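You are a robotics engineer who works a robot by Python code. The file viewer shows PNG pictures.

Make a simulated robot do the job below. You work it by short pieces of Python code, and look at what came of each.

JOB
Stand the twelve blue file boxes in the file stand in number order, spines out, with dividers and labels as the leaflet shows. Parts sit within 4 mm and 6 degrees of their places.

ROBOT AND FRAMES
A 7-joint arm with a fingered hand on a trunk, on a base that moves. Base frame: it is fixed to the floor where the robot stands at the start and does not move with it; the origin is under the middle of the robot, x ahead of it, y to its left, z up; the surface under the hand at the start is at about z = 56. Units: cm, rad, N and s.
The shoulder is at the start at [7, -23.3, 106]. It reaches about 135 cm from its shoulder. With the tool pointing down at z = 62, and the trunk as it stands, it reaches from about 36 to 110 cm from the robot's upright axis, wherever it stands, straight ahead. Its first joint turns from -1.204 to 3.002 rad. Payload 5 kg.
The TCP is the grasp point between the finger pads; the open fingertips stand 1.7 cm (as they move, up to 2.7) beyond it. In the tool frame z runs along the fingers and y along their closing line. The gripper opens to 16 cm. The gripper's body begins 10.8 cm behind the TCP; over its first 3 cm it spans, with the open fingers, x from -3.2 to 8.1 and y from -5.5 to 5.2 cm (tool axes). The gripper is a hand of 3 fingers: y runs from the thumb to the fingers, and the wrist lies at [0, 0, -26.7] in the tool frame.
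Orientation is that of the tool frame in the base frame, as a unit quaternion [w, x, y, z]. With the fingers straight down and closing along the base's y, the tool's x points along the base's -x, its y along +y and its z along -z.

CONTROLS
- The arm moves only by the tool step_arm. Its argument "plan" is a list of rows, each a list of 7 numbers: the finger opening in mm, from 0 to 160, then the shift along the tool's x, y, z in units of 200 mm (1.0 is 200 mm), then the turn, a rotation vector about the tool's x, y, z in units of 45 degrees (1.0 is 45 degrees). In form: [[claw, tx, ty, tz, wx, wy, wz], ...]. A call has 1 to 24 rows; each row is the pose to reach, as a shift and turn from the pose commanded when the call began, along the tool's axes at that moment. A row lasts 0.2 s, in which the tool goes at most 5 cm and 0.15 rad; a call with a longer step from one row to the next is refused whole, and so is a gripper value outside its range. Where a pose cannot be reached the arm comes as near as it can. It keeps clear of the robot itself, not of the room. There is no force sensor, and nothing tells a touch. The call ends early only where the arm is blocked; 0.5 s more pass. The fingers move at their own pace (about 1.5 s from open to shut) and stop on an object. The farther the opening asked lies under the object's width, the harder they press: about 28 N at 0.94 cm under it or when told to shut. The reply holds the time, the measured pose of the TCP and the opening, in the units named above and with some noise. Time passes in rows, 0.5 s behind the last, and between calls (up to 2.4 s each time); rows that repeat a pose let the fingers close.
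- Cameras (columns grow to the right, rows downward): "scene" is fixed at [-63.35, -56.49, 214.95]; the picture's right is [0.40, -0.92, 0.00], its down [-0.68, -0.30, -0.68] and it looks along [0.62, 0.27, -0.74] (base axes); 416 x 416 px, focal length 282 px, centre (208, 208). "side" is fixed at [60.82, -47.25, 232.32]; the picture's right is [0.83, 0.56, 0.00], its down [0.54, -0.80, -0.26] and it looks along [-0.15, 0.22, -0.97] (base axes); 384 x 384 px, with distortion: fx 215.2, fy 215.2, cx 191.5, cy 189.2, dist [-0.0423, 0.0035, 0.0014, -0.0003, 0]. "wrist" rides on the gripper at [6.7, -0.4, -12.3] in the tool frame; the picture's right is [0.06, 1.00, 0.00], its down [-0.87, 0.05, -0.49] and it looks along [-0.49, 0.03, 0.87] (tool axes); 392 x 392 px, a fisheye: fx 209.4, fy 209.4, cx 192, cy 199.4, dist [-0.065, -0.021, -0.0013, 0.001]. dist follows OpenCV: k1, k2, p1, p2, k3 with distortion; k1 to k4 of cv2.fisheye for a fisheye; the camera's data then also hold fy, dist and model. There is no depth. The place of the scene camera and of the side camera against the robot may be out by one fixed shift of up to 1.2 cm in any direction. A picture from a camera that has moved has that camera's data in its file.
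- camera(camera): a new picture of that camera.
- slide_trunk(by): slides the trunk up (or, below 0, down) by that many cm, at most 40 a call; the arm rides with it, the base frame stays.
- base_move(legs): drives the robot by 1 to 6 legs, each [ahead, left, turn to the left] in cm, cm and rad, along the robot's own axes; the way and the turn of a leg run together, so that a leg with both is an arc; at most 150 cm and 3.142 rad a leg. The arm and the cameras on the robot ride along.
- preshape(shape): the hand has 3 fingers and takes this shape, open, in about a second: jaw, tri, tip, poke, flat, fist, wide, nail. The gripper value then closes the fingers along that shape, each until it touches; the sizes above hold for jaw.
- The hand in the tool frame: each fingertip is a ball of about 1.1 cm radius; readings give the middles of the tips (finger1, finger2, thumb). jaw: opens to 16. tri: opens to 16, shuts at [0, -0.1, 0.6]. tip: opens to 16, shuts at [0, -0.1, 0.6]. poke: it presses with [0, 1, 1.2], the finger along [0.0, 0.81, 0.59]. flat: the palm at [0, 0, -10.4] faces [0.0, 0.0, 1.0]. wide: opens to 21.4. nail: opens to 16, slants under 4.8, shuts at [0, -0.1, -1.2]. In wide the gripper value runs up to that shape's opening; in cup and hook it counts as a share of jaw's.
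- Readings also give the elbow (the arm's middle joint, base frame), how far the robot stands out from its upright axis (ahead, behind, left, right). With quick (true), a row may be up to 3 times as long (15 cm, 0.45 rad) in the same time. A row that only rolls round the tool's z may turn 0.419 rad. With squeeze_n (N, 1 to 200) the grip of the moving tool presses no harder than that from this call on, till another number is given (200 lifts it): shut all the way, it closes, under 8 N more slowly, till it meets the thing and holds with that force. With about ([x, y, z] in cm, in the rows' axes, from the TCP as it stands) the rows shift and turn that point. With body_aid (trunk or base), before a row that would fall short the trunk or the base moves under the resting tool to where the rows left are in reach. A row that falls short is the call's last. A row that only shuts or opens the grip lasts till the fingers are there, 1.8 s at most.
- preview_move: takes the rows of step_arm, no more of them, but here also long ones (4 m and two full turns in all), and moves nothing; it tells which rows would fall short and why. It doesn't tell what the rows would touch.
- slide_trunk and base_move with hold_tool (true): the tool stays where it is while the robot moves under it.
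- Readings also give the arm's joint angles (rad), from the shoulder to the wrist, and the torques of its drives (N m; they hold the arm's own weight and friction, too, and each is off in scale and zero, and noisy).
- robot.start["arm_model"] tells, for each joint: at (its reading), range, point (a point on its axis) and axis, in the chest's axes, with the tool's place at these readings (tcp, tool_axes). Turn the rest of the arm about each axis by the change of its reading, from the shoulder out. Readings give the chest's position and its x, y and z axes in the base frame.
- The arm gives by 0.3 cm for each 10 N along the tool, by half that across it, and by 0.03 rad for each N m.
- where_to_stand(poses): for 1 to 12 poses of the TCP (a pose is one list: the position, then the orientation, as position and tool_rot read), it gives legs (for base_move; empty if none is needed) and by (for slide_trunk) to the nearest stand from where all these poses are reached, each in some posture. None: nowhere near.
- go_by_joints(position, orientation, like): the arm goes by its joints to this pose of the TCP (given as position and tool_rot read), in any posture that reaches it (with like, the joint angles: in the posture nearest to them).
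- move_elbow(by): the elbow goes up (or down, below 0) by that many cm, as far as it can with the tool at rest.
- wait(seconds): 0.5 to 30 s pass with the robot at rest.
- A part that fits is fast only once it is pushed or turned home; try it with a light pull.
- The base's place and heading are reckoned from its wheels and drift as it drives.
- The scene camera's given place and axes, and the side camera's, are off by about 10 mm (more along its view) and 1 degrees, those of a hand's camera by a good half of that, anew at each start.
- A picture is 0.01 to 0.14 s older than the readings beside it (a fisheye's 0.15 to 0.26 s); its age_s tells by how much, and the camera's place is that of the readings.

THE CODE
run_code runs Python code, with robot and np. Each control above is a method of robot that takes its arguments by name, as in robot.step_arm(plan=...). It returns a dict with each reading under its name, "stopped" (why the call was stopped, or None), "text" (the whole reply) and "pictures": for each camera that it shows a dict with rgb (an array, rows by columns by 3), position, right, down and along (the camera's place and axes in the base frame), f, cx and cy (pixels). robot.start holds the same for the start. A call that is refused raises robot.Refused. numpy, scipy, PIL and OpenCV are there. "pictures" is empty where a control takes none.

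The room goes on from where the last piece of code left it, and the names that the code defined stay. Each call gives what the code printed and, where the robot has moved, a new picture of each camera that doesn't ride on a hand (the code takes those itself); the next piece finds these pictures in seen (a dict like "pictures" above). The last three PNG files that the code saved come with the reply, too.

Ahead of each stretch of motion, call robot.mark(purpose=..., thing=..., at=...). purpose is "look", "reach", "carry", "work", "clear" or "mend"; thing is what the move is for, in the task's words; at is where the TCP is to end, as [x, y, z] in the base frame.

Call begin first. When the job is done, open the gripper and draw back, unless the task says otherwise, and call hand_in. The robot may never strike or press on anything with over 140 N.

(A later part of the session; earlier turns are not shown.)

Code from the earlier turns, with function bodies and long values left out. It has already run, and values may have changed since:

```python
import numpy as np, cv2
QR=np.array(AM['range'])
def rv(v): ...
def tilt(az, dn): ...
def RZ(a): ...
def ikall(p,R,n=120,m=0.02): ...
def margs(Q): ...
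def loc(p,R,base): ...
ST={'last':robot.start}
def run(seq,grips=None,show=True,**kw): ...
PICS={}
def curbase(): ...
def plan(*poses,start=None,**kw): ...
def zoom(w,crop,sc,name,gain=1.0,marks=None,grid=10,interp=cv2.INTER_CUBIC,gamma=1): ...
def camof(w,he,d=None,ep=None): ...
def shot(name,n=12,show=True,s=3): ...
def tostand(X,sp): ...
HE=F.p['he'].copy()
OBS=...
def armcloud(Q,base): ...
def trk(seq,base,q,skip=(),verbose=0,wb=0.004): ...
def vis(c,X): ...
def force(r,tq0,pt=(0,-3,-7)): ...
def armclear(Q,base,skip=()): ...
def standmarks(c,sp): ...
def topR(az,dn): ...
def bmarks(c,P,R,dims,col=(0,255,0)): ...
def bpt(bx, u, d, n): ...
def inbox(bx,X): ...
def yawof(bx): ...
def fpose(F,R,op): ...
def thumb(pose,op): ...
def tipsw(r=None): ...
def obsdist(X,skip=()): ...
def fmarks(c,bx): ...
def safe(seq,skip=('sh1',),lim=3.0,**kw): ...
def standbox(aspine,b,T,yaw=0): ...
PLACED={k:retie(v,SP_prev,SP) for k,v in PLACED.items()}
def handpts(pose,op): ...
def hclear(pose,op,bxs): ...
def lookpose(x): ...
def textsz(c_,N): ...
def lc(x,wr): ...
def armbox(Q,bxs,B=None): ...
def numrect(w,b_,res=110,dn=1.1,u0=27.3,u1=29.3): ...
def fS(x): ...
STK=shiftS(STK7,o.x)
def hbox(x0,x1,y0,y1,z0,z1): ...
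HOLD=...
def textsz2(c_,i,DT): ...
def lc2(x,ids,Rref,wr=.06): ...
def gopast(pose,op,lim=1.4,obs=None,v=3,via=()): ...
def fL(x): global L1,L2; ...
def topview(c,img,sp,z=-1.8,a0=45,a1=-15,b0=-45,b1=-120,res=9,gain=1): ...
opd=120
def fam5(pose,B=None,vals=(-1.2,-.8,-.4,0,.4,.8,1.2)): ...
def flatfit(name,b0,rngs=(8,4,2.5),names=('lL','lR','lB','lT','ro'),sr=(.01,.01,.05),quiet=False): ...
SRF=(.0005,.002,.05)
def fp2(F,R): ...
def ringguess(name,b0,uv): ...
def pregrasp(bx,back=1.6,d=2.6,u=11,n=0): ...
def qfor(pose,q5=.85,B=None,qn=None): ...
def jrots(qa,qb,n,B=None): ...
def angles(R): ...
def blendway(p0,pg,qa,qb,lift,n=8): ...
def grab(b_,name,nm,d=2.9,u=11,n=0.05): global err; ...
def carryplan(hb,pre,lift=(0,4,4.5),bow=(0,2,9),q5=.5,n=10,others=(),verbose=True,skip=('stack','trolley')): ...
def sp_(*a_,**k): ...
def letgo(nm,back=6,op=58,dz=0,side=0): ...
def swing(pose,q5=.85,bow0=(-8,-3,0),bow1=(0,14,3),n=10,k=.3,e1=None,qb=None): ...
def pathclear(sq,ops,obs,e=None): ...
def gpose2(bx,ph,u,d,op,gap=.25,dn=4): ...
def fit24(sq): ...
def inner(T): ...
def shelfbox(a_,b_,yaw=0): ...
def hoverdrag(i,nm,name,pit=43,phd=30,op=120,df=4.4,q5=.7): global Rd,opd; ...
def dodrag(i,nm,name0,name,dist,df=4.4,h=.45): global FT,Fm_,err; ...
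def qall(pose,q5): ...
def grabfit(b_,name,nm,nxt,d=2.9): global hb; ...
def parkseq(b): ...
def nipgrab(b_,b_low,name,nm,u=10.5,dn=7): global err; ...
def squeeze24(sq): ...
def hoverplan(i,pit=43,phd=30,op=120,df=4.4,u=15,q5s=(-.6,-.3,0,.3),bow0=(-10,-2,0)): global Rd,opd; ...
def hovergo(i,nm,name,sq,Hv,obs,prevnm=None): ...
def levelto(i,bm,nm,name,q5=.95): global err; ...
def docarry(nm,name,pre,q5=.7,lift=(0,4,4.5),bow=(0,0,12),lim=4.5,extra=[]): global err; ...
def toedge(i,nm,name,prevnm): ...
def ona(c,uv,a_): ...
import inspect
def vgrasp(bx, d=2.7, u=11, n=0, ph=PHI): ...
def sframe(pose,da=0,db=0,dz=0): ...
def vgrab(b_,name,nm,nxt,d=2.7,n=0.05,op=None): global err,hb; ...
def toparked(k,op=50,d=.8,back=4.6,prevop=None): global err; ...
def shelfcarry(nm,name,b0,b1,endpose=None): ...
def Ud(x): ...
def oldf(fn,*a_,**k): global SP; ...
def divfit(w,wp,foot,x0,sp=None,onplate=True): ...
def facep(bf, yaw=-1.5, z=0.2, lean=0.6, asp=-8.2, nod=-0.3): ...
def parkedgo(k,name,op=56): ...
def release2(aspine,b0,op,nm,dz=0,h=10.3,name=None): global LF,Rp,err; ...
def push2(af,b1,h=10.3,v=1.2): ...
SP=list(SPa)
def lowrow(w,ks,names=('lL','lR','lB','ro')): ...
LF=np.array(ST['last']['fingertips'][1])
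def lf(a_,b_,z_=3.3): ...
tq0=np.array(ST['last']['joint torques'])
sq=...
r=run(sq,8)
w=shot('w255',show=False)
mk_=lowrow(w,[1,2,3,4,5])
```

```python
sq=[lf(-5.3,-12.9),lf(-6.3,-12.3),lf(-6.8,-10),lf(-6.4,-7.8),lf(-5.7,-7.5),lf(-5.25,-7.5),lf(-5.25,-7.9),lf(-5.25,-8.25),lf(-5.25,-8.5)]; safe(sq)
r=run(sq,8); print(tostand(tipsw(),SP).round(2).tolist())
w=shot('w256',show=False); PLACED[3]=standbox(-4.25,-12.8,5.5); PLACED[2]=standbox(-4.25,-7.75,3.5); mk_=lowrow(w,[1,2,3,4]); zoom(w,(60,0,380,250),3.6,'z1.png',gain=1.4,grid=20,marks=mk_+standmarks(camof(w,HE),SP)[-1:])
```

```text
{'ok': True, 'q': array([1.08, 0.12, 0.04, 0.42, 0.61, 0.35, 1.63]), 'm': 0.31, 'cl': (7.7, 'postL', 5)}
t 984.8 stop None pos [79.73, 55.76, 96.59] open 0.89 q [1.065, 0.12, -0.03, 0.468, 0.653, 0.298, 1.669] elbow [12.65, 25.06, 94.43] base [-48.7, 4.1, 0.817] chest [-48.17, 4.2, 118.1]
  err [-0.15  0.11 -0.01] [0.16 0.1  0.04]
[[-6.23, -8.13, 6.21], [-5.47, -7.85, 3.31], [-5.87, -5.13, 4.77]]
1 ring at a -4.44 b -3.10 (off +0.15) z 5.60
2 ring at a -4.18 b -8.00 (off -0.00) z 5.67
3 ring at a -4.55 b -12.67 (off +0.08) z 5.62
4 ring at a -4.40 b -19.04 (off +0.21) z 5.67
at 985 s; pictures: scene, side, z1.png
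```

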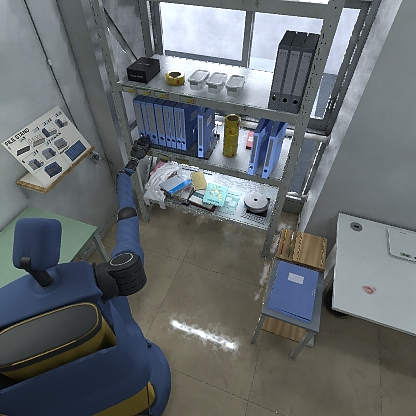

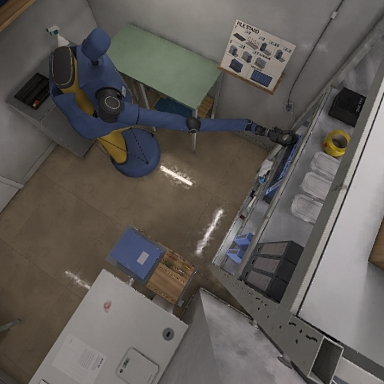

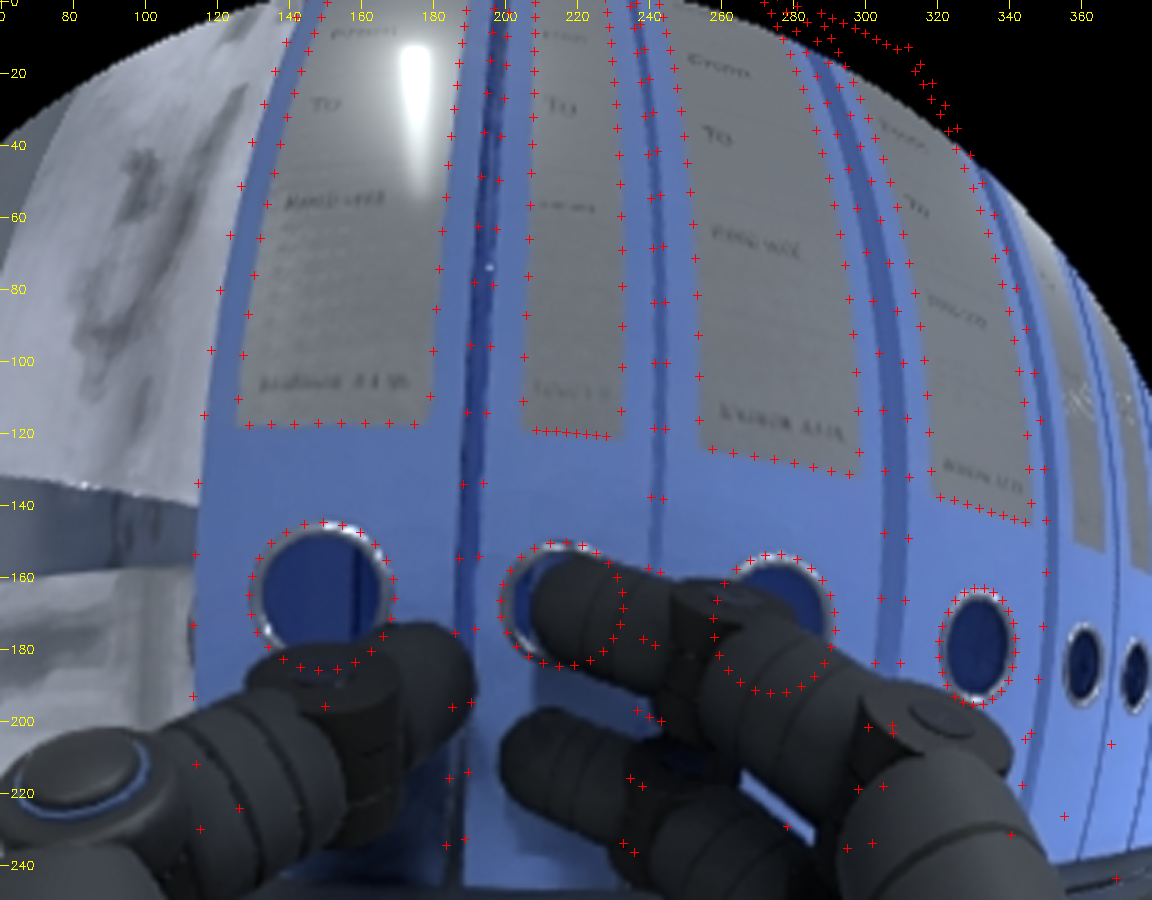

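```python
PLACED[2]=standbox(-4.25,-8.0,3.5); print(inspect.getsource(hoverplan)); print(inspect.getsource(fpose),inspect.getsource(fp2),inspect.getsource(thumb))
bx=STK[8]
for pit in (40,44,49):
  for op in (125,140,155):
    for df in (3.5,4.4):
        Rd_=topR(yawof(bx)-90+27,pit); p_=fpose(bpt(bx,15,df,.45),Rd_,op); print(pit,op,df,inbox(bx,thumb(p_,op)),hclear(p_,op,[HOLD[4]]),hclear((p_[0]+[0,0,.5],Rd_),op,[bx]))
```

```text
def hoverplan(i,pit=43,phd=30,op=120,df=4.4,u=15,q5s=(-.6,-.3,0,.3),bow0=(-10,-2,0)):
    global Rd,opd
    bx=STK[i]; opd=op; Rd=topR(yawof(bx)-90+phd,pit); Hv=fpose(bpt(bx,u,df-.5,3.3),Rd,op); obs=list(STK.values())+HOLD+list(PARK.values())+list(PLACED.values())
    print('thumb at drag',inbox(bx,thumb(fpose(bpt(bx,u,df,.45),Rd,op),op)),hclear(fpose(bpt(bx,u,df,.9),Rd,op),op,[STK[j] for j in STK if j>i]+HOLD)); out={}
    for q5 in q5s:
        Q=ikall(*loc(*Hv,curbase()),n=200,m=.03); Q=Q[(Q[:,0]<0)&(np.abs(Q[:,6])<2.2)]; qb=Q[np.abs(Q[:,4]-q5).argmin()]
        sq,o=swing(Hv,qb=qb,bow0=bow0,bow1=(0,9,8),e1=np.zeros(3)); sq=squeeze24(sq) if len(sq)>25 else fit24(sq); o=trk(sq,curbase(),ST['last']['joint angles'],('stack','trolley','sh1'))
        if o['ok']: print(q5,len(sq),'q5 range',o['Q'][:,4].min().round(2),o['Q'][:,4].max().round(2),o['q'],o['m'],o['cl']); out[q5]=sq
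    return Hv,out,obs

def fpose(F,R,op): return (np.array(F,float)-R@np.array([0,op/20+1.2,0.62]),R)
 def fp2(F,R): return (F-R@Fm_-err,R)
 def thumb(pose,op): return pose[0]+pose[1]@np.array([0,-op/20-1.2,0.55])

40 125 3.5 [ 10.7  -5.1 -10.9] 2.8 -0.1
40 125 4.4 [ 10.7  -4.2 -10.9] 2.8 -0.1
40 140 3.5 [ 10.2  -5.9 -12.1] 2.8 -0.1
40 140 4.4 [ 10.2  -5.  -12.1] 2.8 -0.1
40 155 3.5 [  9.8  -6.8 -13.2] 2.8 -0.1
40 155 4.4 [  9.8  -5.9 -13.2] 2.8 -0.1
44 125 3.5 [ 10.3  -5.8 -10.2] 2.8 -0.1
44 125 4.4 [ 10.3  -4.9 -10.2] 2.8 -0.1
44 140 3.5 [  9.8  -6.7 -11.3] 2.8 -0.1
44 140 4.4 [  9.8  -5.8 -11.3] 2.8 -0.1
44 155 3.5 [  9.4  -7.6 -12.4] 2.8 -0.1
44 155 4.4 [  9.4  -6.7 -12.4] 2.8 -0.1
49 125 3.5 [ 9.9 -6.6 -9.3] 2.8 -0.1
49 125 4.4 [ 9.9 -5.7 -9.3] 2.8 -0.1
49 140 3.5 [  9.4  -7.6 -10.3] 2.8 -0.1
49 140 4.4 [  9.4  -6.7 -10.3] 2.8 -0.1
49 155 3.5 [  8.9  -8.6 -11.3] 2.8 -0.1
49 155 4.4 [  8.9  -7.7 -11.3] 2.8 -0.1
at 985 s; pictures: none, as the robot has not moved
```

```python
sq=[lf(-5.3,-7.95),lf(-6.4,-7.6,3.4),lf(-9,-8.2,3.8)]; robot.mark(purpose='clear',thing='file box A-02',at=[float(x) for x in sq[-1][0]]); r=run(sq,8)
Hv,opts,obs=hoverplan(8,pit=49,phd=27,op=140,bow0=(-14,-6,0))
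for q5,s_ in opts.items():
    ops=list(np.interp(np.arange(len(s_)),[0,3,10],[8,8,opd])); o=trk(s_,curbase(),ST['last']['joint angles'],('stack','trolley','sh1')); print(q5,pathclear(s_[1:],ops[1:],obs,np.zeros(3)),armbox(o['Q'],obs))
print([p_.round().tolist() for p_,R_ in s_])
```

```text
t 985.9 stop None pos [76.09, 55.7, 97.3] open 0.96 q [0.946, 0.129, -0.106, 0.712, 0.698, 0.15, 1.648] elbow [10.3, 22.68, 88.39] base [-48.68, 4.1, 0.815] chest [-48.22, 3.99, 118.02]
  err [-0.03  0.13  0.2 ] [ 0.02  0.25 -0.15]
thumb at drag [  9.4  -6.7 -10.3] 3.3
{'ok': True, 'q': array([-0.75,  0.36,  1.09,  1.85, -0.69, -1.31,  1.85]), 'm': 0.28, 'cl': (11.1, 'green', 0)}
-0.6 29 q5 range -1.27 0.67 [-0.77  0.38  1.08  1.85 -0.73 -1.3   1.93] 0.19 (11.2, 'green', 0)
{'ok': True, 'q': array([-0.58,  0.23,  1.12,  1.87, -0.14, -1.36,  1.15]), 'm': 0.44, 'cl': (11.2, 'green', 0)}
-0.3 29 q5 range -0.18 0.69 [-0.57  0.23  1.12  1.88 -0.1  -1.36  1.1 ] 0.44 (11.2, 'green', 0)
{'ok': True, 'q': array([-0.5 ,  0.2 ,  1.12,  1.87,  0.2 , -1.35,  0.76]), 'm': 0.45, 'cl': (11.0, 'green', 0)}
0 29 q5 range 0.15 0.8 [-0.51  0.2   1.12  1.87  0.15 -1.36  0.81] 0.45 (11.1, 'green', 0)
{'ok': True, 'q': array([-0.33,  0.16,  1.16,  1.86,  0.64, -1.32,  0.2 ]), 'm': 0.18, 'cl': (11.1, 'green', 0)}
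0.3 29 q5 range 0.7 1.32 [-0.3   0.16  1.17  1.85  0.7  -1.3   0.1 ] 0.15 (11.2, 'green', 0)
hand clear [7.6, 10.5, 13.1, 15.8, 18.7, 21.6, 23.1, 24.4, 26.6, 29.6, 32.7, 36.0, 37.9, 38.0, 38.6, 38.6, 34.3, 30.0, 25.8, 21.7, 17.7, 13.9, 10.3, 7.4, 4.0, 2.3, 2.3, 2.3]
-0.6 2.3 21.0
hand clear [7.7, 10.5, 13.2, 15.9, 18.7, 21.5, 22.9, 24.1, 26.3, 29.3, 32.3, 35.5, 37.2, 37.2, 37.8, 38.6, 34.4, 30.2, 26.0, 22.0, 18.0, 14.2, 10.7, 7.8, 4.3, 2.5, 2.3, 2.3]
-0.3 2.3 20.8
hand clear [7.7, 10.5, 13.2, 15.9, 18.6, 21.5, 22.6, 23.8, 26.0, 28.9, 31.9, 35.1, 36.6, 36.7, 37.2, 38.2, 34.6, 30.5, 26.4, 22.4, 18.4, 14.7, 11.2, 8.1, 4.6, 2.7, 2.4, 2.3]
0 2.3 21.0
hand clear [7.7, 10.5, 13.2, 15.9, 18.6, 21.4, 22.4, 23.5, 25.7, 28.6, 31.5, 34.6, 36.1, 36.1, 36.6, 37.6, 35.1, 30.9, 26.9, 22.9, 19.0, 15.2, 11.7, 8.5, 4.9, 2.8, 2.5, 2.3]
0.3 2.3 21.0
[[75.0, 54.0, 96.0], [73.0, 50.0, 94.0], [71.0, 46.0, 92.0], [68.0, 43.0, 90.0], [66.0, 39.0, 88.0], [64.0, 35.0, 86.0], [62.0, 31.0, 84.0], [60.0, 27.0, 82.0], [59.0, 23.0, 80.0], [57.0, 19.0, 78.0], [55.0, 15.0, 76.0], [53.0, 11.0, 75.0], [51.0, 6.0, 73.0], [50.0, 2.0, 72.0], [48.0, -2.0, 70.0], [46.0, -6.0, 69.0], [45.0, -11.0, 68.0], [43.0, -15.0, 67.0], [41.0, -20.0, 66.0], [40.0, -24.0, 65.0], [38.0, -28.0, 64.0], [36.0, -33.0, 63.0], [34.0, -37.0, 62.0], [32.0, -41.0, 61.0], [31.0, -46.0, 60.0], [29.0, -50.0, 59.0], [27.0, -54.0, 59.0], [25.0, -58.0, 58.0], [25.0, -59.0, 58.0]]
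at 986 s; pictures: scene, side
```

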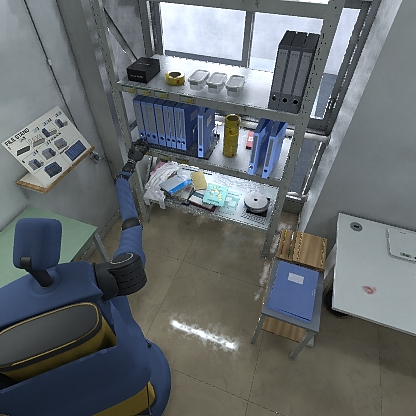

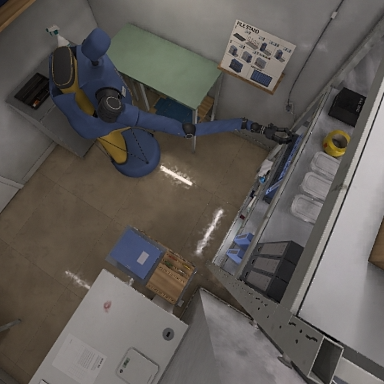

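```python
hovergo(8,'A-09','w257',opts[-.3],Hv,obs,prevnm='A-02')
```

```text
hand clear [7.7, 10.5, 13.2, 15.9, 18.7, 21.5, 22.9, 24.1, 26.3, 29.3, 32.3, 35.5, 37.2, 37.2, 37.8, 38.6, 34.4, 30.2, 26.0, 22.0, 18.0, 14.2, 10.7, 7.8, 4.3, 2.5, 2.3, 2.3]
{'ok': True, 'q': array([-0.57,  0.23,  1.12,  1.88, -0.1 , -1.36,  1.1 ]), 'm': 0.44, 'cl': (11.2, 'green', 0)}
t 993.8 stop None pos [24.87, -59.13, 57.56] open 13.98 q [-0.606, 0.241, 1.101, 1.892, -0.159, -1.363, 1.203] elbow [-35.13, -39.6, 73.07] base [-48.7, 4.09, 0.815] chest [-48.43, 3.41, 118.15]
  err [ 0.13 -0.08 -0.25] [-0.07  0.05  0.14]
d(u,v,n) [ 0.03 -0.08 -0.03] rot(u,v,n) [0.01 0.05 0.76] sd deg [0.03 0.09 0.14] {'lL': (20, 0.5), 'lR': (20, 0.4), 'lB': (8, 0.2), 'lT': (8, -0.2), 'ro': (24, 0.2)}
  spine@11 [ 23.79 -61.11  57.66] yaw 1.9 n [ 0. -0.  1.]
at 994 s; pictures: scene, side, z1.png
```

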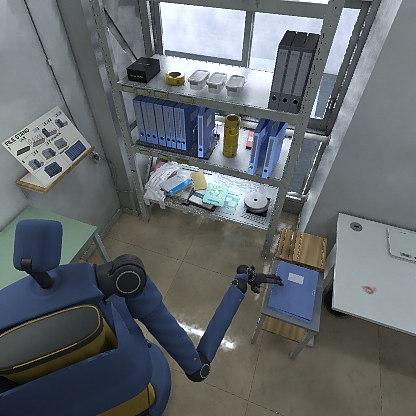

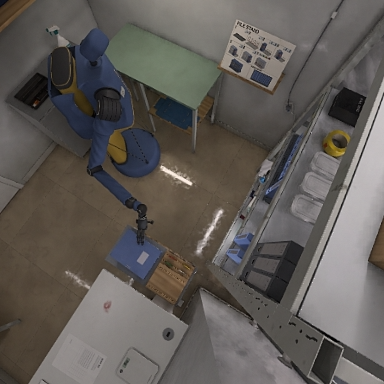

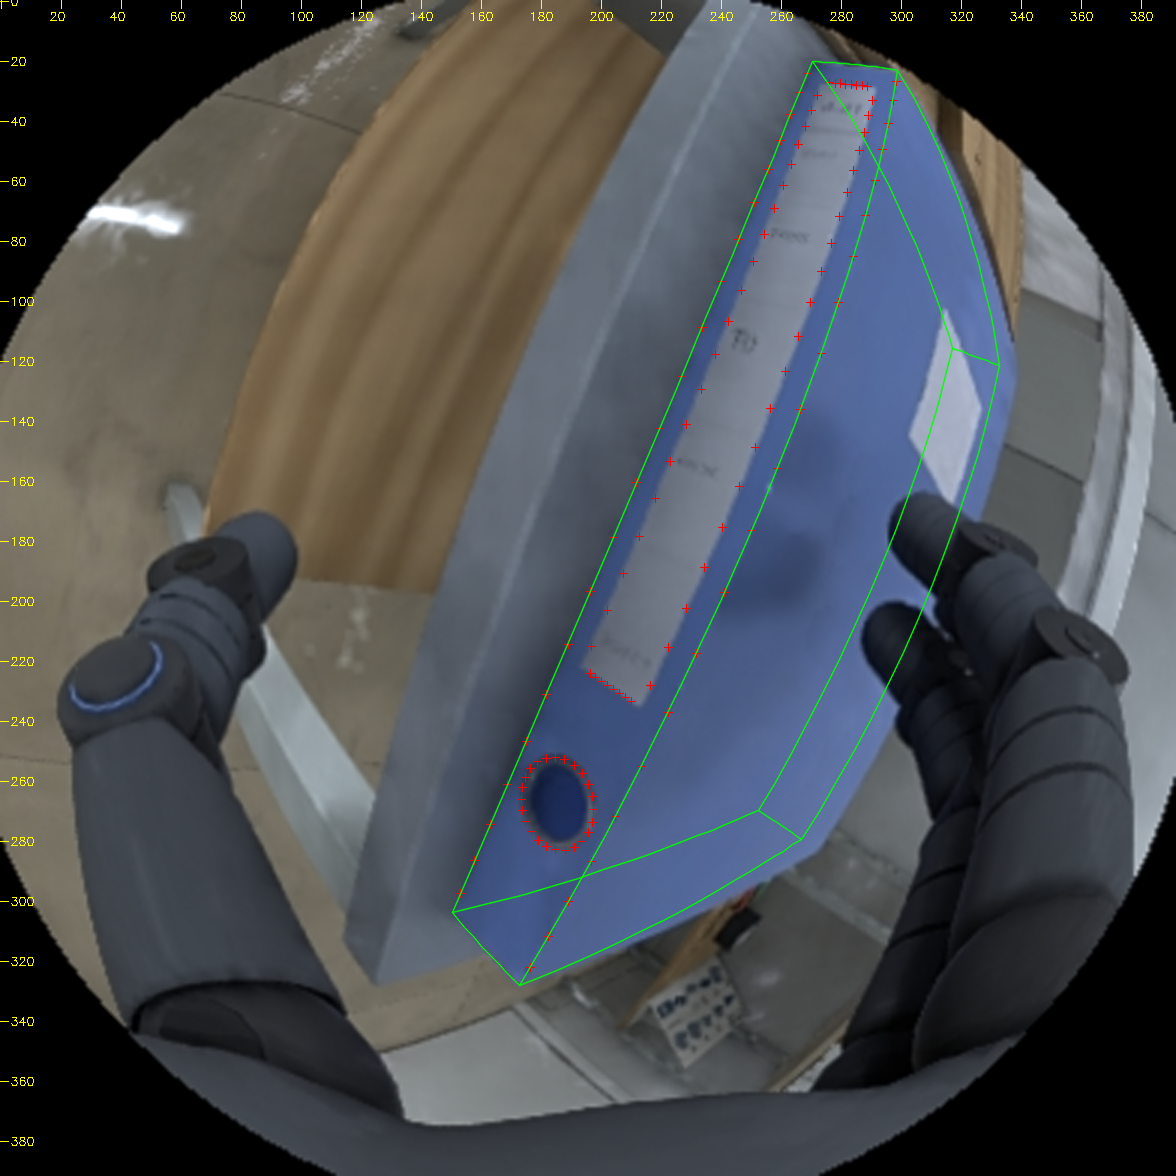

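```python
bn=dodrag(8,'A-09','w257','w258',7.9,df=5.0,h=.45); print(bpt(bn,11,0,-1.75))
```

```text
{'ok': True, 'q': array([-0.67,  0.28,  0.91,  1.92,  0.02, -1.39,  1.24]), 'm': 0.48, 'cl': (36.7, 'desk', 2)}
thumb clear 3.2
t 996.1 stop None pos [24.59, -52.27, 55.14] open 13.97 q [-0.695, 0.29, 0.89, 1.941, 0.014, -1.405, 1.286] elbow [-35.71, -43.42, 75.64] base [-48.69, 4.1, 0.815] chest [-48.43, 3.42, 118.15]
  err [ 0.11  0.01 -0.2 ] [-0.07  0.05  0.14]
[-3.6  1.3  0.6] [[-0.040000000000000036, 0.02999999999999936, -0.09999999999999998], [0.040000000000000036, -0.07000000000000028, 0.12], [0.0, 0.0, 0.0]]
d(u,v,n) [0.89 1.09 0.41] rot(u,v,n) [-0.   -0.   -0.53] sd deg [0.03 0.11 0.55] {'lL': (0, None), 'lR': (11, 0.0), 'lB': (0, None), 'lT': (0, None), 'ro': (2, 0.1)}
  spine@11 [ 24.42 -53.11  58.07] yaw 1.4 n [ 0. -0.  1.]
moved [11.9 -8.   0.4] [[15.5, 4.3, 0.2], [12.8, 5.7, 0.0], [8.5, -6.0, -10.4]]
[ 24.42 -53.11  58.07]
at 996 s; pictures: scene, side, z1.png
```

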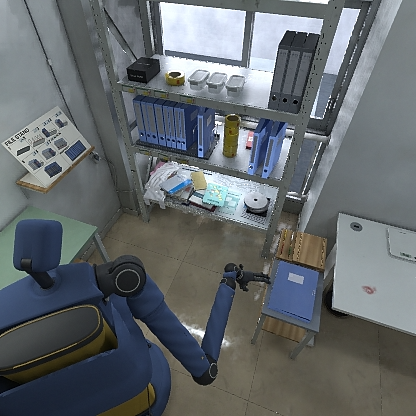

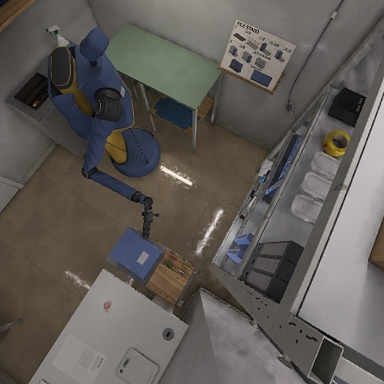

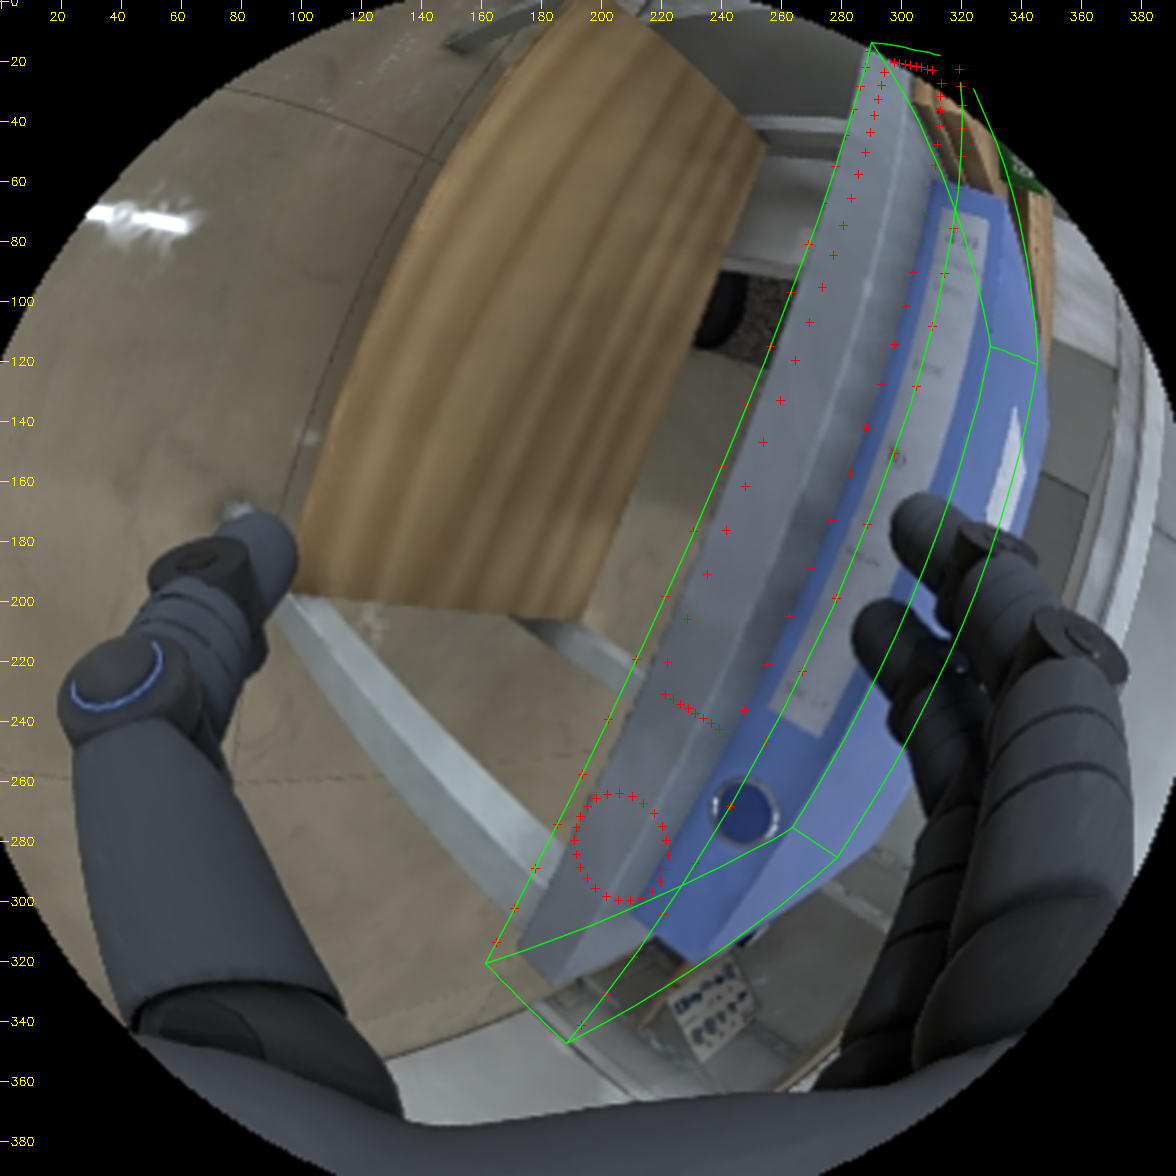

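```python
b9_=flatfit('w258',STK[8],rngs=(14,8,4,2.5),sr=SRF); print(inbox(STK[8],bpt(b9_,11,0,0)),inbox(b9_,tipsw()).tolist())
w=PICS['w258']; c=camof(w,HE); zoom(w,(130,20,392,360),3.3,'z1.png',marks=fmarks(c,b9_)+bmarks(c,*HOLD[4],col=(255,255,0)),gain=1.3,grid=20)
```

```text
d(u,v,n) [0.01 0.08 0.12] rot(u,v,n) [ 0.    0.13 -0.31] sd deg [0.03 0.11 0.28] {'lL': (20, 0.4), 'lR': (16, 0.4), 'lB': (8, 0.3), 'lT': (8, -0.1), 'ro': (24, 0.5)}
  spine@11 [ 23.8  -61.04  57.77] yaw 1.6 n [ 0.01 -0.    1.  ]
[11.  -0.1  0.1] [[16.3, -3.6, 0.5], [13.7, -2.3, 0.3], [9.4, -13.9, -10.1]]
at 996 s; pictures: z1.png
```

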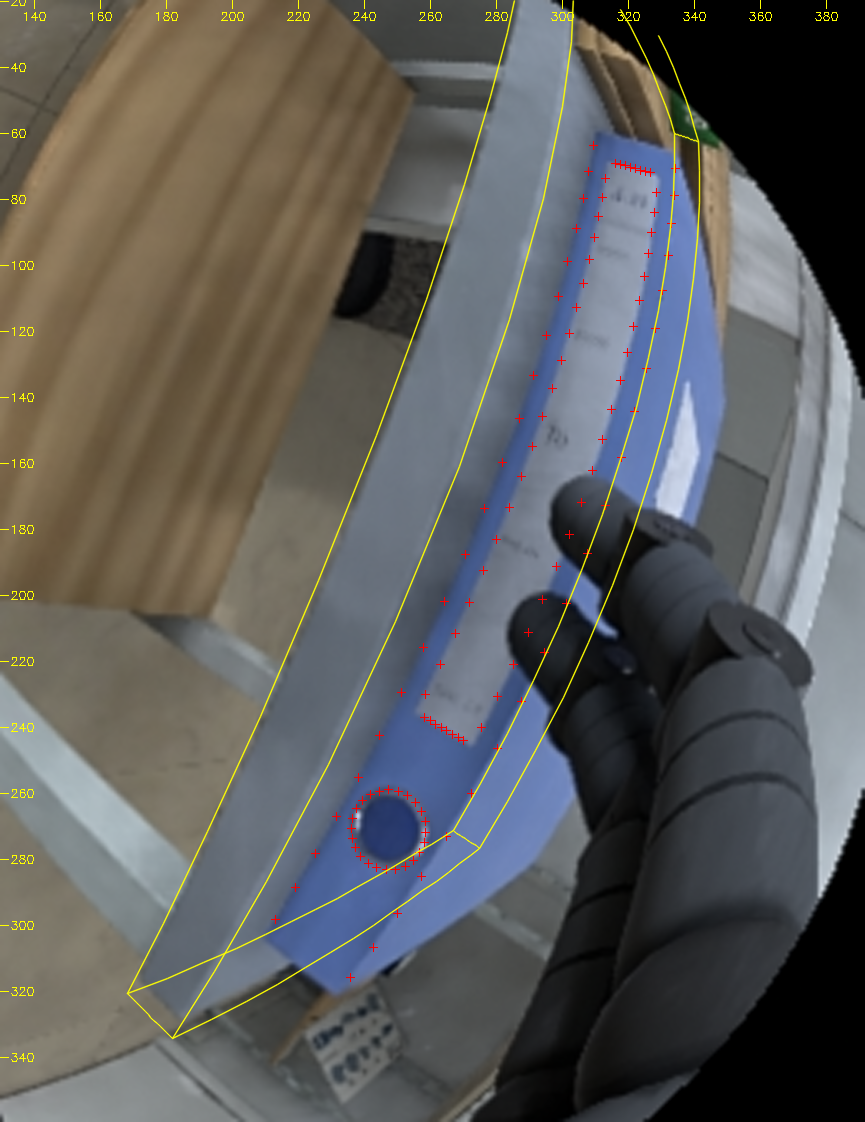

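```python
STK[8]=b9_; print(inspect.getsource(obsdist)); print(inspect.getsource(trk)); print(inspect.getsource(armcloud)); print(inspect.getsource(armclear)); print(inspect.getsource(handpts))
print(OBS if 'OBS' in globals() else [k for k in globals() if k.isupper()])
```

```text
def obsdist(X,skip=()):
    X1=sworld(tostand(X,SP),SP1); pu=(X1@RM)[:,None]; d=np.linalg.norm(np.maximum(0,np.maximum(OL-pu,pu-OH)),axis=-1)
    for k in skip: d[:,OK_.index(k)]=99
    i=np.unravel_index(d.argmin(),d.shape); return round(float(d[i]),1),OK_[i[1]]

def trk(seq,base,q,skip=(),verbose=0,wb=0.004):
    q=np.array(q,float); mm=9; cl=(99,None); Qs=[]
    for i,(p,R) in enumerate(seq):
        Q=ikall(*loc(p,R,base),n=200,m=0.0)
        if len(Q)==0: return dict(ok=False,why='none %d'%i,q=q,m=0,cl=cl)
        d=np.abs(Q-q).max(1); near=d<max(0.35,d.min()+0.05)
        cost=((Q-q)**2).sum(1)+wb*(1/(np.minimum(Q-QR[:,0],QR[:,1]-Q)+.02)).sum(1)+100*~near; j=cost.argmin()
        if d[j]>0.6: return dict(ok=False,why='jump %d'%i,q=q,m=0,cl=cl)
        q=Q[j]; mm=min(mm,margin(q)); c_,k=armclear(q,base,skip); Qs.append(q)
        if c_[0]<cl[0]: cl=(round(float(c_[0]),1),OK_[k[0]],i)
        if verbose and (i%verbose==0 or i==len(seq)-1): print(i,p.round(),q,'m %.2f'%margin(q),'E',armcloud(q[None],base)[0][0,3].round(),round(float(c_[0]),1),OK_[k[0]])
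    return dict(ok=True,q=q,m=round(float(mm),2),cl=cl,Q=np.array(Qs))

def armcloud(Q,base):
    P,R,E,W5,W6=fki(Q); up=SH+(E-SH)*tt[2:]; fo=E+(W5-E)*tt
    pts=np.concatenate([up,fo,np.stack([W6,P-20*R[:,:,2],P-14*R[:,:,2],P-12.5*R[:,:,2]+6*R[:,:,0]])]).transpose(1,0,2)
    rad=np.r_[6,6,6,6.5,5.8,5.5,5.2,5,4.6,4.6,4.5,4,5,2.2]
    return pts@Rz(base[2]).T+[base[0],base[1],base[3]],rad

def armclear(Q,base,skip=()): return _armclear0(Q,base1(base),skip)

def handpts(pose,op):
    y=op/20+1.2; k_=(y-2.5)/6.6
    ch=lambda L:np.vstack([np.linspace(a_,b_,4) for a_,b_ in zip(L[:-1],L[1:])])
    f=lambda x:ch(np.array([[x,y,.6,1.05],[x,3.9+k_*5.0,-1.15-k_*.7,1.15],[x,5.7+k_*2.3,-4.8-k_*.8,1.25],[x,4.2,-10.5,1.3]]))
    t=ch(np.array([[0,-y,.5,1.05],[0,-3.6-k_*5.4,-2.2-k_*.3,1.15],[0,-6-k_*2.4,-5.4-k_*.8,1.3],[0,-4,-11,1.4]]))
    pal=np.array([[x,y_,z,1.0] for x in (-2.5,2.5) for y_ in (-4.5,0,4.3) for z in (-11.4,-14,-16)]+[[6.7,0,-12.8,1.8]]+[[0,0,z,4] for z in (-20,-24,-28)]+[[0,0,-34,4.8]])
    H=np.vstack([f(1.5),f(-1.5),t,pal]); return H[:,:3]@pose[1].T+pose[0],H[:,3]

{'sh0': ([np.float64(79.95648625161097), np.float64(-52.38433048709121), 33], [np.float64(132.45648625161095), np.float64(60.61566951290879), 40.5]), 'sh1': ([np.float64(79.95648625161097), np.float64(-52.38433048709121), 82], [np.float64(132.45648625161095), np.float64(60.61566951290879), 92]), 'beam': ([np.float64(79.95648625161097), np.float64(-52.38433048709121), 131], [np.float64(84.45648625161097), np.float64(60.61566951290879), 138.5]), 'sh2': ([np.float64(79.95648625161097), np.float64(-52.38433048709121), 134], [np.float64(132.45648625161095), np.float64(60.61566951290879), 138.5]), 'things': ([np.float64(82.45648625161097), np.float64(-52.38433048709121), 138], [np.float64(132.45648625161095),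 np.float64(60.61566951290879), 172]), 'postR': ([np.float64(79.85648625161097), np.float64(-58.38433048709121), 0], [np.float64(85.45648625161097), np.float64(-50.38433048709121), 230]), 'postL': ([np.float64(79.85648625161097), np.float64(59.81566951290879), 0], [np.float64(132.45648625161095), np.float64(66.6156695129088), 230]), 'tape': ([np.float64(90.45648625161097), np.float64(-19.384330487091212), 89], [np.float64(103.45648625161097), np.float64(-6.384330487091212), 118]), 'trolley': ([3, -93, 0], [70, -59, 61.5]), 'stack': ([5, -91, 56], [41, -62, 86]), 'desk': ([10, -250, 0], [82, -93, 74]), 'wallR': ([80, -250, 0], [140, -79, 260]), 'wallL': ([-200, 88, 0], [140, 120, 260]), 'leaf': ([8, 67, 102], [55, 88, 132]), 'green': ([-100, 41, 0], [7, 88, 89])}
at 996 s; pictures: none, as the robot has not moved
```

```python
for nm_,fn in (('w257','z1.png'),('w207','z2.png')):
    w=PICS[nm_]; c=camof(w,HE); mk_=[]
    for y_,col in ((-86,(255,0,0)),(-89,(0,255,0)),(-93,(0,255,255))):
        v=vis(c,np.linspace([5,y_,74],[80,y_,74],40)); 
        if len(v)>1: mk_.append((v,col,1))
    zoom(w,(196,0,392,392),2.8,fn,marks=mk_,gain=1.3,grid=20)
zoom(seen['side'],(90,210,230,340),7,'z3.png',gain=1.3,grid=10)
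```

```text
at 996 s; pictures: z1.png, z2.png, z3.png
```

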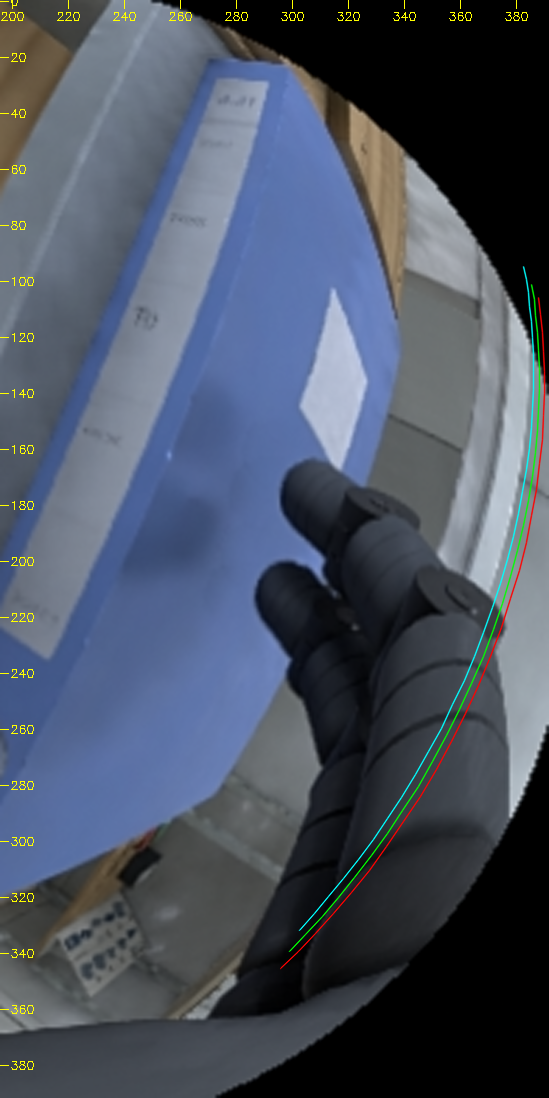

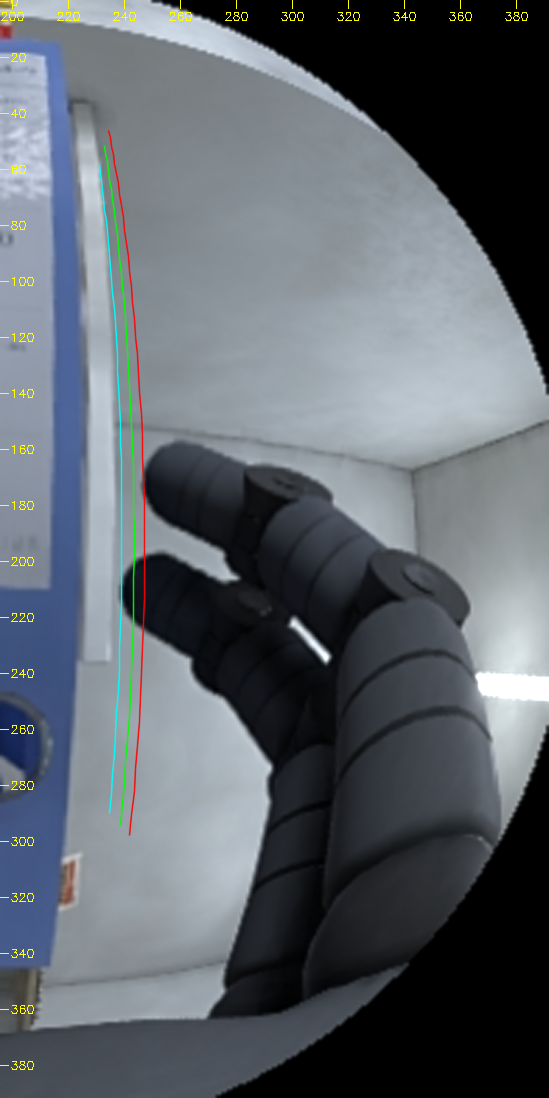

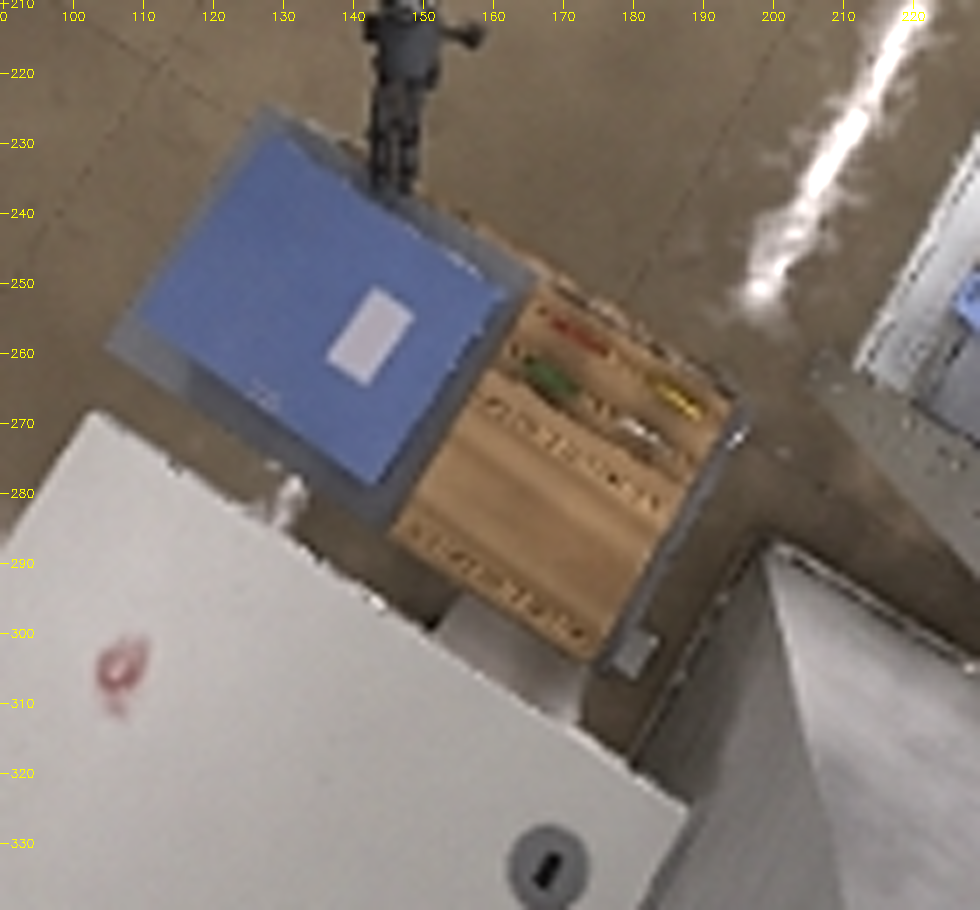

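```python
bx=STK[8]; opr=60
def rakeR(az,p,roll): return tilt(az,p)@RZ(np.radians(roll))
T2=np.array([[-1.5,opr/20+1.2,.6],[0,-opr/20-1.2,.5]])
for roll in (-10,10): print(roll,(T2@rakeR(-88,50,roll).T).round(2).tolist())
for az in (-88,-80,-72):
  for p in (42,50,58):
    R=rakeR(az,p,-10); M=T2.mean(0); pos=bpt(bx,16,24+4.6,0); pos[2]=57.6; P=(pos-R@M,R)
    Q=ikall(*loc(*P,curbase()),n=200,m=.03)
    if len(Q): Q=Q[(Q[:,0]<0.3)]; j=margs(Q).argmax(); print(az,p,len(Q),Q[j].round(2),margs(Q).max().round(2),'q5 range',Q[:,4].min().round(2),Q[:,4].max().round(2))
    else: print(az,p,'none')
print(ST['last']['joint angles'],QR.T)
```

```text
-10 [[-4.4, 0.03, -0.94], [4.13, 0.38, -0.85]]
10 [[-3.92, 1.17, -1.88], [4.16, -0.74, 0.09]]
-88 42 112 [-0.18  1.64 -1.47  1.13 -0.49 -0.11 -1.04] 0.93 q5 range -0.83 0.86
-88 50 126 [-0.19  1.66 -1.54  1.11 -0.33  0.04 -1.02] 0.9 q5 range -0.92 0.92
-88 58 144 [-0.19  1.67 -1.63  1.07 -0.15  0.21 -0.98] 0.9 q5 range -1.01 1.01
-80 42 93 [-0.13  1.66 -1.58  1.2  -0.36 -0.21 -1.1 ] 0.9 q5 range -0.67 0.71
-80 50 115 [-0.18  0.59  1.55  1.13  0.57 -1.1   1.52] 0.9 q5 range -0.82 0.82
-80 58 135 [-0.19  1.68 -1.68  1.11 -0.05  0.13 -1.07] 0.89 q5 range -0.94 0.94
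-72 42 74 [-0.07  0.51  1.65  1.23  0.48 -0.9   1.33] 0.91 q5 range -0.52 0.55
-72 50 104 [-0.14  0.56  1.64  1.19  0.42 -1.08  1.43] 0.93 q5 range -0.71 0.71
-72 58 131 [-0.25  1.68 -1.69  1.14  0.07  0.06 -1.15] 0.88 q5 range -0.88 0.88
[-0.695, 0.29, 0.89, 1.941, 0.014, -1.405, 1.286] [[-1.15 -0.4  -2.57  0.03 -1.47 -2.01 -3.  ]
 [ 2.97  2.57  2.57  2.51  1.47  2.01  3.  ]]
at 996 s; pictures: none, as the robot has not moved
```

```python
Rr=rakeR(-88.6,50,-10); M=T2.mean(0); nrm=bx[1][:,1]
def rk(d,z): pos=bpt(bx,16,24+d,0); pos[2]=z; return (pos-Rr@M,Rr)
bbig=(bx[0]+[0,0,.7]-nrm*.3,bx[1],bx[2]+[0,.6,1.4]); desk=(np.array([46,-123,72.5]),np.eye(3),np.array([72,60,3.]))
for d in (5.2,4.6,4,3.5,3,2.5): print(d,hclear(rk(d,57.6),opr,[bx]),hclear(rk(d,57.6),opr,[bbig]),hclear(rk(d,57.6),opr,[HOLD[4]]),hclear(rk(d,57.6),opr,[desk]))
c0=ST['cmd']; qa=np.array(ST['last']['joint angles']); E=rk(4.6,63.8)
Q=ikall(*loc(*E,curbase()),n=200,m=.03); Q=Q[Q[:,2]>.5]; qb=Q[np.abs(Q[:,4]-.45).argmin()]; print(qb)
Wy=blendway(c0,E,qa,qb,lambda t,dj:np.array([0,7,0])*6.75*t*(1-t)**2+np.array([0,0,1])*(9*np.sin(np.pi*min(1,t*1.0))**.7*(1-t)**.6),n=10)
sq=plan(*Wy[0::1],v=3.6,w=.12)+[rk(5.1,61.3),rk(5.1,59),rk(4.8,57.65)]; ops=list(np.interp(np.arange(len(sq)),[0,5],[125,opr]))
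o=trk(sq,curbase(),qa,('stack','trolley','desk')); print(len(sq),o['ok'],o['m'],o['cl']); print(o['Q'])
pathclear(sq,ops,[bbig]+HOLD+[desk],np.zeros(3)); pathclear(sq,list(np.interp(np.arange(len(sq)),[1,7],[140,opr])),[bbig]+HOLD+[desk],np.zeros(3)); print(armbox(o['Q'],[bbig]+HOLD+[desk])); print([p_.round().tolist() for p_,R_ in sq])
```

```text
5.2 1.3 -0.0 0.5 4.1
4.6 0.9 -0.6 0.5 4.7
4 0.5 -0.8 0.5 5.3
3.5 0.1 -1.0 0.5 5.8
3 -0.1 -1.5 0.5 6.3
2.5 -0.5 -1.6 0.5 6.8
[ 1.27  1.13  2.25  1.19  0.45  0.02 -0.2 ]
27 True 0.38 (47.4, 'green', 13)
[[-0.69  0.26  0.93  1.95  0.01 -1.35  1.27]
 [-0.72  0.23  0.93  1.99  0.05 -1.25  1.28]
 [-0.73  0.2   0.93  2.02  0.14 -1.14  1.25]
 [-0.77  0.19  0.91  2.03  0.23 -1.02  1.27]
 [-0.77  0.16  0.9   2.02  0.32 -0.9   1.26]
 [-0.75  0.13  0.9   2.    0.39 -0.79  1.25]
 [-0.73  0.12  0.9   1.97  0.46 -0.68  1.26]
 [-0.7   0.11  0.9   1.93  0.54 -0.59  1.27]
 [-0.65  0.1   0.92  1.89  0.6  -0.51  1.28]
 [-0.6   0.1   0.94  1.84  0.66 -0.45  1.3 ]
 [-0.54  0.11  0.97  1.79  0.71 -0.4   1.32]
 [-0.48  0.13  0.99  1.73  0.77 -0.39  1.34]
 [-0.43  0.16  1.02  1.68  0.83 -0.39  1.36]
 [-0.37  0.19  1.06  1.63  0.88 -0.41  1.38]
 [-0.33  0.24  1.1   1.57  0.92 -0.46  1.39]
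 [-0.27  0.28  1.14  1.52  0.95 -0.51  1.39]
 [-0.24  0.33  1.18  1.47  0.98 -0.59  1.39]
 [-0.19  0.38  1.24  1.42  0.99 -0.67  1.37]
 [-0.17  0.44  1.28  1.36  1.01 -0.76  1.36]
 [-0.14  0.5   1.34  1.3   1.01 -0.84  1.32]
 [-0.2   0.56  1.34  1.24  0.99 -1.01  1.4 ]
 [-0.17  0.62  1.41  1.18  0.97 -1.08  1.37]
 [-0.17  0.66  1.46  1.13  0.94 -1.14  1.36]
 [-0.16  0.68  1.49  1.11  0.92 -1.17  1.35]
 [-0.14  0.68  1.51  1.07  0.86 -1.12  1.39]
 [-0.12  0.67  1.53  1.04  0.83 -1.06  1.4 ]
 [-0.11  0.66  1.53  1.02  0.82 -1.04  1.41]]
hand clear [1.7, 2.6, 3.6, 4.1, 4.3, 4.3, 4.4, 4.7, 2.9, 1.4, 1.3, 1.1, 0.9, 1.4, 1.2, 1.9, 2.3, 2.2, 2.0, 1.9, 1.9, 2.8, 3.3, 2.9, 2.5, 0.8, -0.4]
hand clear [1.2, 2.5, 3.8, 4.4, 4.7, 4.9, 4.8, 4.7, 2.9, 1.4, 1.3, 1.1, 0.9, 1.4, 1.2, 1.9, 2.3, 2.2, 2.0, 1.9, 1.9, 2.8, 3.3, 2.9, 2.5, 0.8, -0.4]
9.3
[[25.0, -52.0, 56.0], [25.0, -52.0, 59.0], [25.0, -52.0, 60.0], [25.0, -53.0, 61.0], [26.0, -54.0, 63.0], [26.0, -55.0, 63.0], [26.0, -56.0, 64.0], [26.0, -58.0, 65.0], [26.0, -59.0, 65.0], [27.0, -61.0, 66.0], [27.0, -64.0, 66.0], [27.0, -66.0, 66.0], [27.0, -68.0, 66.0], [28.0, -71.0, 66.0], [28.0, -73.0, 66.0], [28.0, -76.0, 66.0], [28.0, -78.0, 65.0], [29.0, -80.0, 65.0], [29.0, -82.0, 65.0], [29.0, -84.0, 65.0], [29.0, -86.0, 65.0], [30.0, -88.0, 65.0], [30.0, -89.0, 65.0], [30.0, -90.0, 65.0], [30.0, -90.0, 62.0], [30.0, -90.0, 60.0], [30.0, -90.0, 59.0]]
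at 996 s; pictures: none, as the robot has not moved
```

```python
E=rk(5.2,64); Q=ikall(*loc(*E,curbase()),n=200,m=.03); Q=Q[(Q[:,2]>.5)&(Q[:,0]<.3)]; qb=Q[np.abs(Q[:,4]-.5).argmin()]; print(qb)
Wy=blendway(c0,E,qa,qb,lambda t,dj:np.array([0,7,0])*6.75*t*(1-t)**2+np.array([0,0,1])*(12*np.sin(np.pi*min(1,t*1.0))**.7*(1-t)**.6),n=8)
sq=plan(*Wy,v=3.8,w=.125)+[rk(5.4,61.3),rk(5.4,59),rk(5.2,57.65)]; ops=list(np.interp(np.arange(len(sq)),[0,4],[120,opr]))
o=trk(sq,curbase(),qa,('stack','trolley','desk')); print(len(sq),o['ok'],o['m'],o['cl']); print(o['Q'][::2])
pathclear(sq,ops,[bbig]+HOLD+[desk],np.zeros(3)); pathclear(sq,list(np.interp(np.arange(len(sq)),[1,6],[140,opr])),[bbig]+HOLD+[desk],np.zeros(3)); print(armbox(o['Q'],[bbig]+HOLD+[desk])); print([p_.round().tolist() for p_,R_ in sq])
```

```text
[-0.38  0.64  1.41  1.17  0.49 -1.33  1.92]
19 True 0.41 (53.9, 'green', 0)
[[-0.67  0.29  0.92  1.94  0.02 -1.43  1.29]
 [-0.69  0.35  0.94  2.    0.13 -1.56  1.42]
 [-0.69  0.39  0.98  1.97  0.21 -1.6   1.55]
 [-0.68  0.41  1.05  1.88  0.3  -1.59  1.64]
 [-0.62  0.44  1.13  1.75  0.36 -1.54  1.71]
 [-0.54  0.48  1.22  1.58  0.42 -1.48  1.77]
 [-0.46  0.54  1.31  1.38  0.45 -1.4   1.85]
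 [-0.39  0.62  1.39  1.21  0.48 -1.34  1.92]
 [-0.36  0.64  1.41  1.13  0.46 -1.28  1.95]
 [-0.33  0.63  1.4   1.08  0.46 -1.22  1.96]]
hand clear [1.8, 3.8, 5.6, 6.2, 6.3, 4.4, 3.2, 3.4, 3.4, 3.3, 3.0, 2.6, 2.3, 2.3, 2.8, 2.3, 2.7, 1.0, -0.0]
hand clear [1.4, 4.2, 6.2, 7.1, 7.1, 4.5, 3.2, 3.4, 3.4, 3.3, 3.0, 2.6, 2.3, 2.3, 2.8, 2.3, 2.7, 1.0, -0.0]
11.1
[[25.0, -52.0, 57.0], [25.0, -52.0, 61.0], [25.0, -53.0, 64.0], [26.0, -55.0, 65.0], [26.0, -57.0, 67.0], [26.0, -60.0, 67.0], [27.0, -63.0, 68.0], [27.0, -66.0, 68.0], [28.0, -70.0, 68.0], [28.0, -73.0, 67.0], [28.0, -77.0, 67.0], [29.0, -81.0, 66.0], [29.0, -84.0, 66.0], [29.0, -87.0, 65.0], [30.0, -89.0, 65.0], [30.0, -90.0, 65.0], [30.0, -90.0, 62.0], [30.0, -90.0, 60.0], [30.0, -90.0, 59.0]]
at 996 s; pictures: none, as the robot has not moved
```

```python
qb=Q[np.abs(Q[:,4]-.85).argmin()]; print(qb)
Wy=blendway(c0,E,qa,qb,lambda t,dj:np.array([0,7,0])*6.75*t*(1-t)**2+np.array([0,0,1])*(12*np.sin(np.pi*min(1,t*1.0))**.7*(1-t)**.6),n=8)
Wy=[(p_,tiltfix@R_) for (p_,R_),t in zip(Wy,np.linspace(0,1,9)[1:]) for tiltfix in [rv(np.array([-1,0,0])*np.radians(12)*np.sin(np.pi*t))]]
sq=plan(*Wy,v=3.8,w=.125); ops=list(np.interp(np.arange(len(sq)),[0,4],[120,opr]))
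o=trk(sq,curbase(),qa,('stack','trolley','desk')); print(len(sq),o['ok'],o['m'],o['cl'],[angles(R_)[1] for p_,R_ in sq]); print(o['Q'][::2])
cl=pathclear(sq,ops,[bbig]+HOLD+[desk],np.zeros(3)); pathclear(sq,list(np.interp(np.arange(len(sq)),[1,6],[140,opr])),[bbig]+HOLD+[desk],np.zeros(3)); print(armbox(o['Q'],[bbig]+HOLD+[desk]))
```

```text
[-0.21  0.68  1.47  1.11  0.85 -1.21  1.46]
17 True 0.12 (54.9, 'green', 0) [np.float64(47.0), np.float64(44.0), np.float64(41.0), np.float64(37.0), np.float64(35.0), np.float64(33.0), np.float64(32.0), np.float64(31.0), np.float64(31.0), np.float64(32.0), np.float64(34.0), np.float64(36.0), np.float64(39.0), np.float64(42.0), np.float64(46.0), np.float64(49.0), np.float64(50.0)]
[[-0.71  0.31  0.89  1.95  0.05 -1.42  1.31]
 [-0.88  0.49  0.78  2.    0.24 -1.54  1.59]
 [-1.01  0.6   0.74  1.98  0.38 -1.59  1.82]
 [-1.03  0.63  0.76  1.9   0.48 -1.57  1.96]
 [-0.96  0.59  0.84  1.78  0.52 -1.5   2.02]
 [-0.79  0.53  0.98  1.64  0.51 -1.42  2.01]
 [-0.61  0.52  1.16  1.47  0.45 -1.36  2.01]
 [-0.47  0.58  1.33  1.29  0.41 -1.34  2.03]
 [-0.41  0.64  1.41  1.18  0.39 -1.35  2.04]]
hand clear [1.9, 4.1, 6.0, 6.8, 5.9, 3.9, 2.7, 3.0, 3.1, 3.1, 2.9, 2.7, 2.4, 2.2, 2.6, 2.8, 2.3]
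hand clear [1.5, 4.6, 6.7, 7.4, 6.4, 4.0, 2.7, 3.0, 3.1, 3.1, 2.9, 2.7, 2.4, 2.2, 2.6, 2.8, 2.3]
14.2
at 996 s; pictures: none, as the robot has not moved
```

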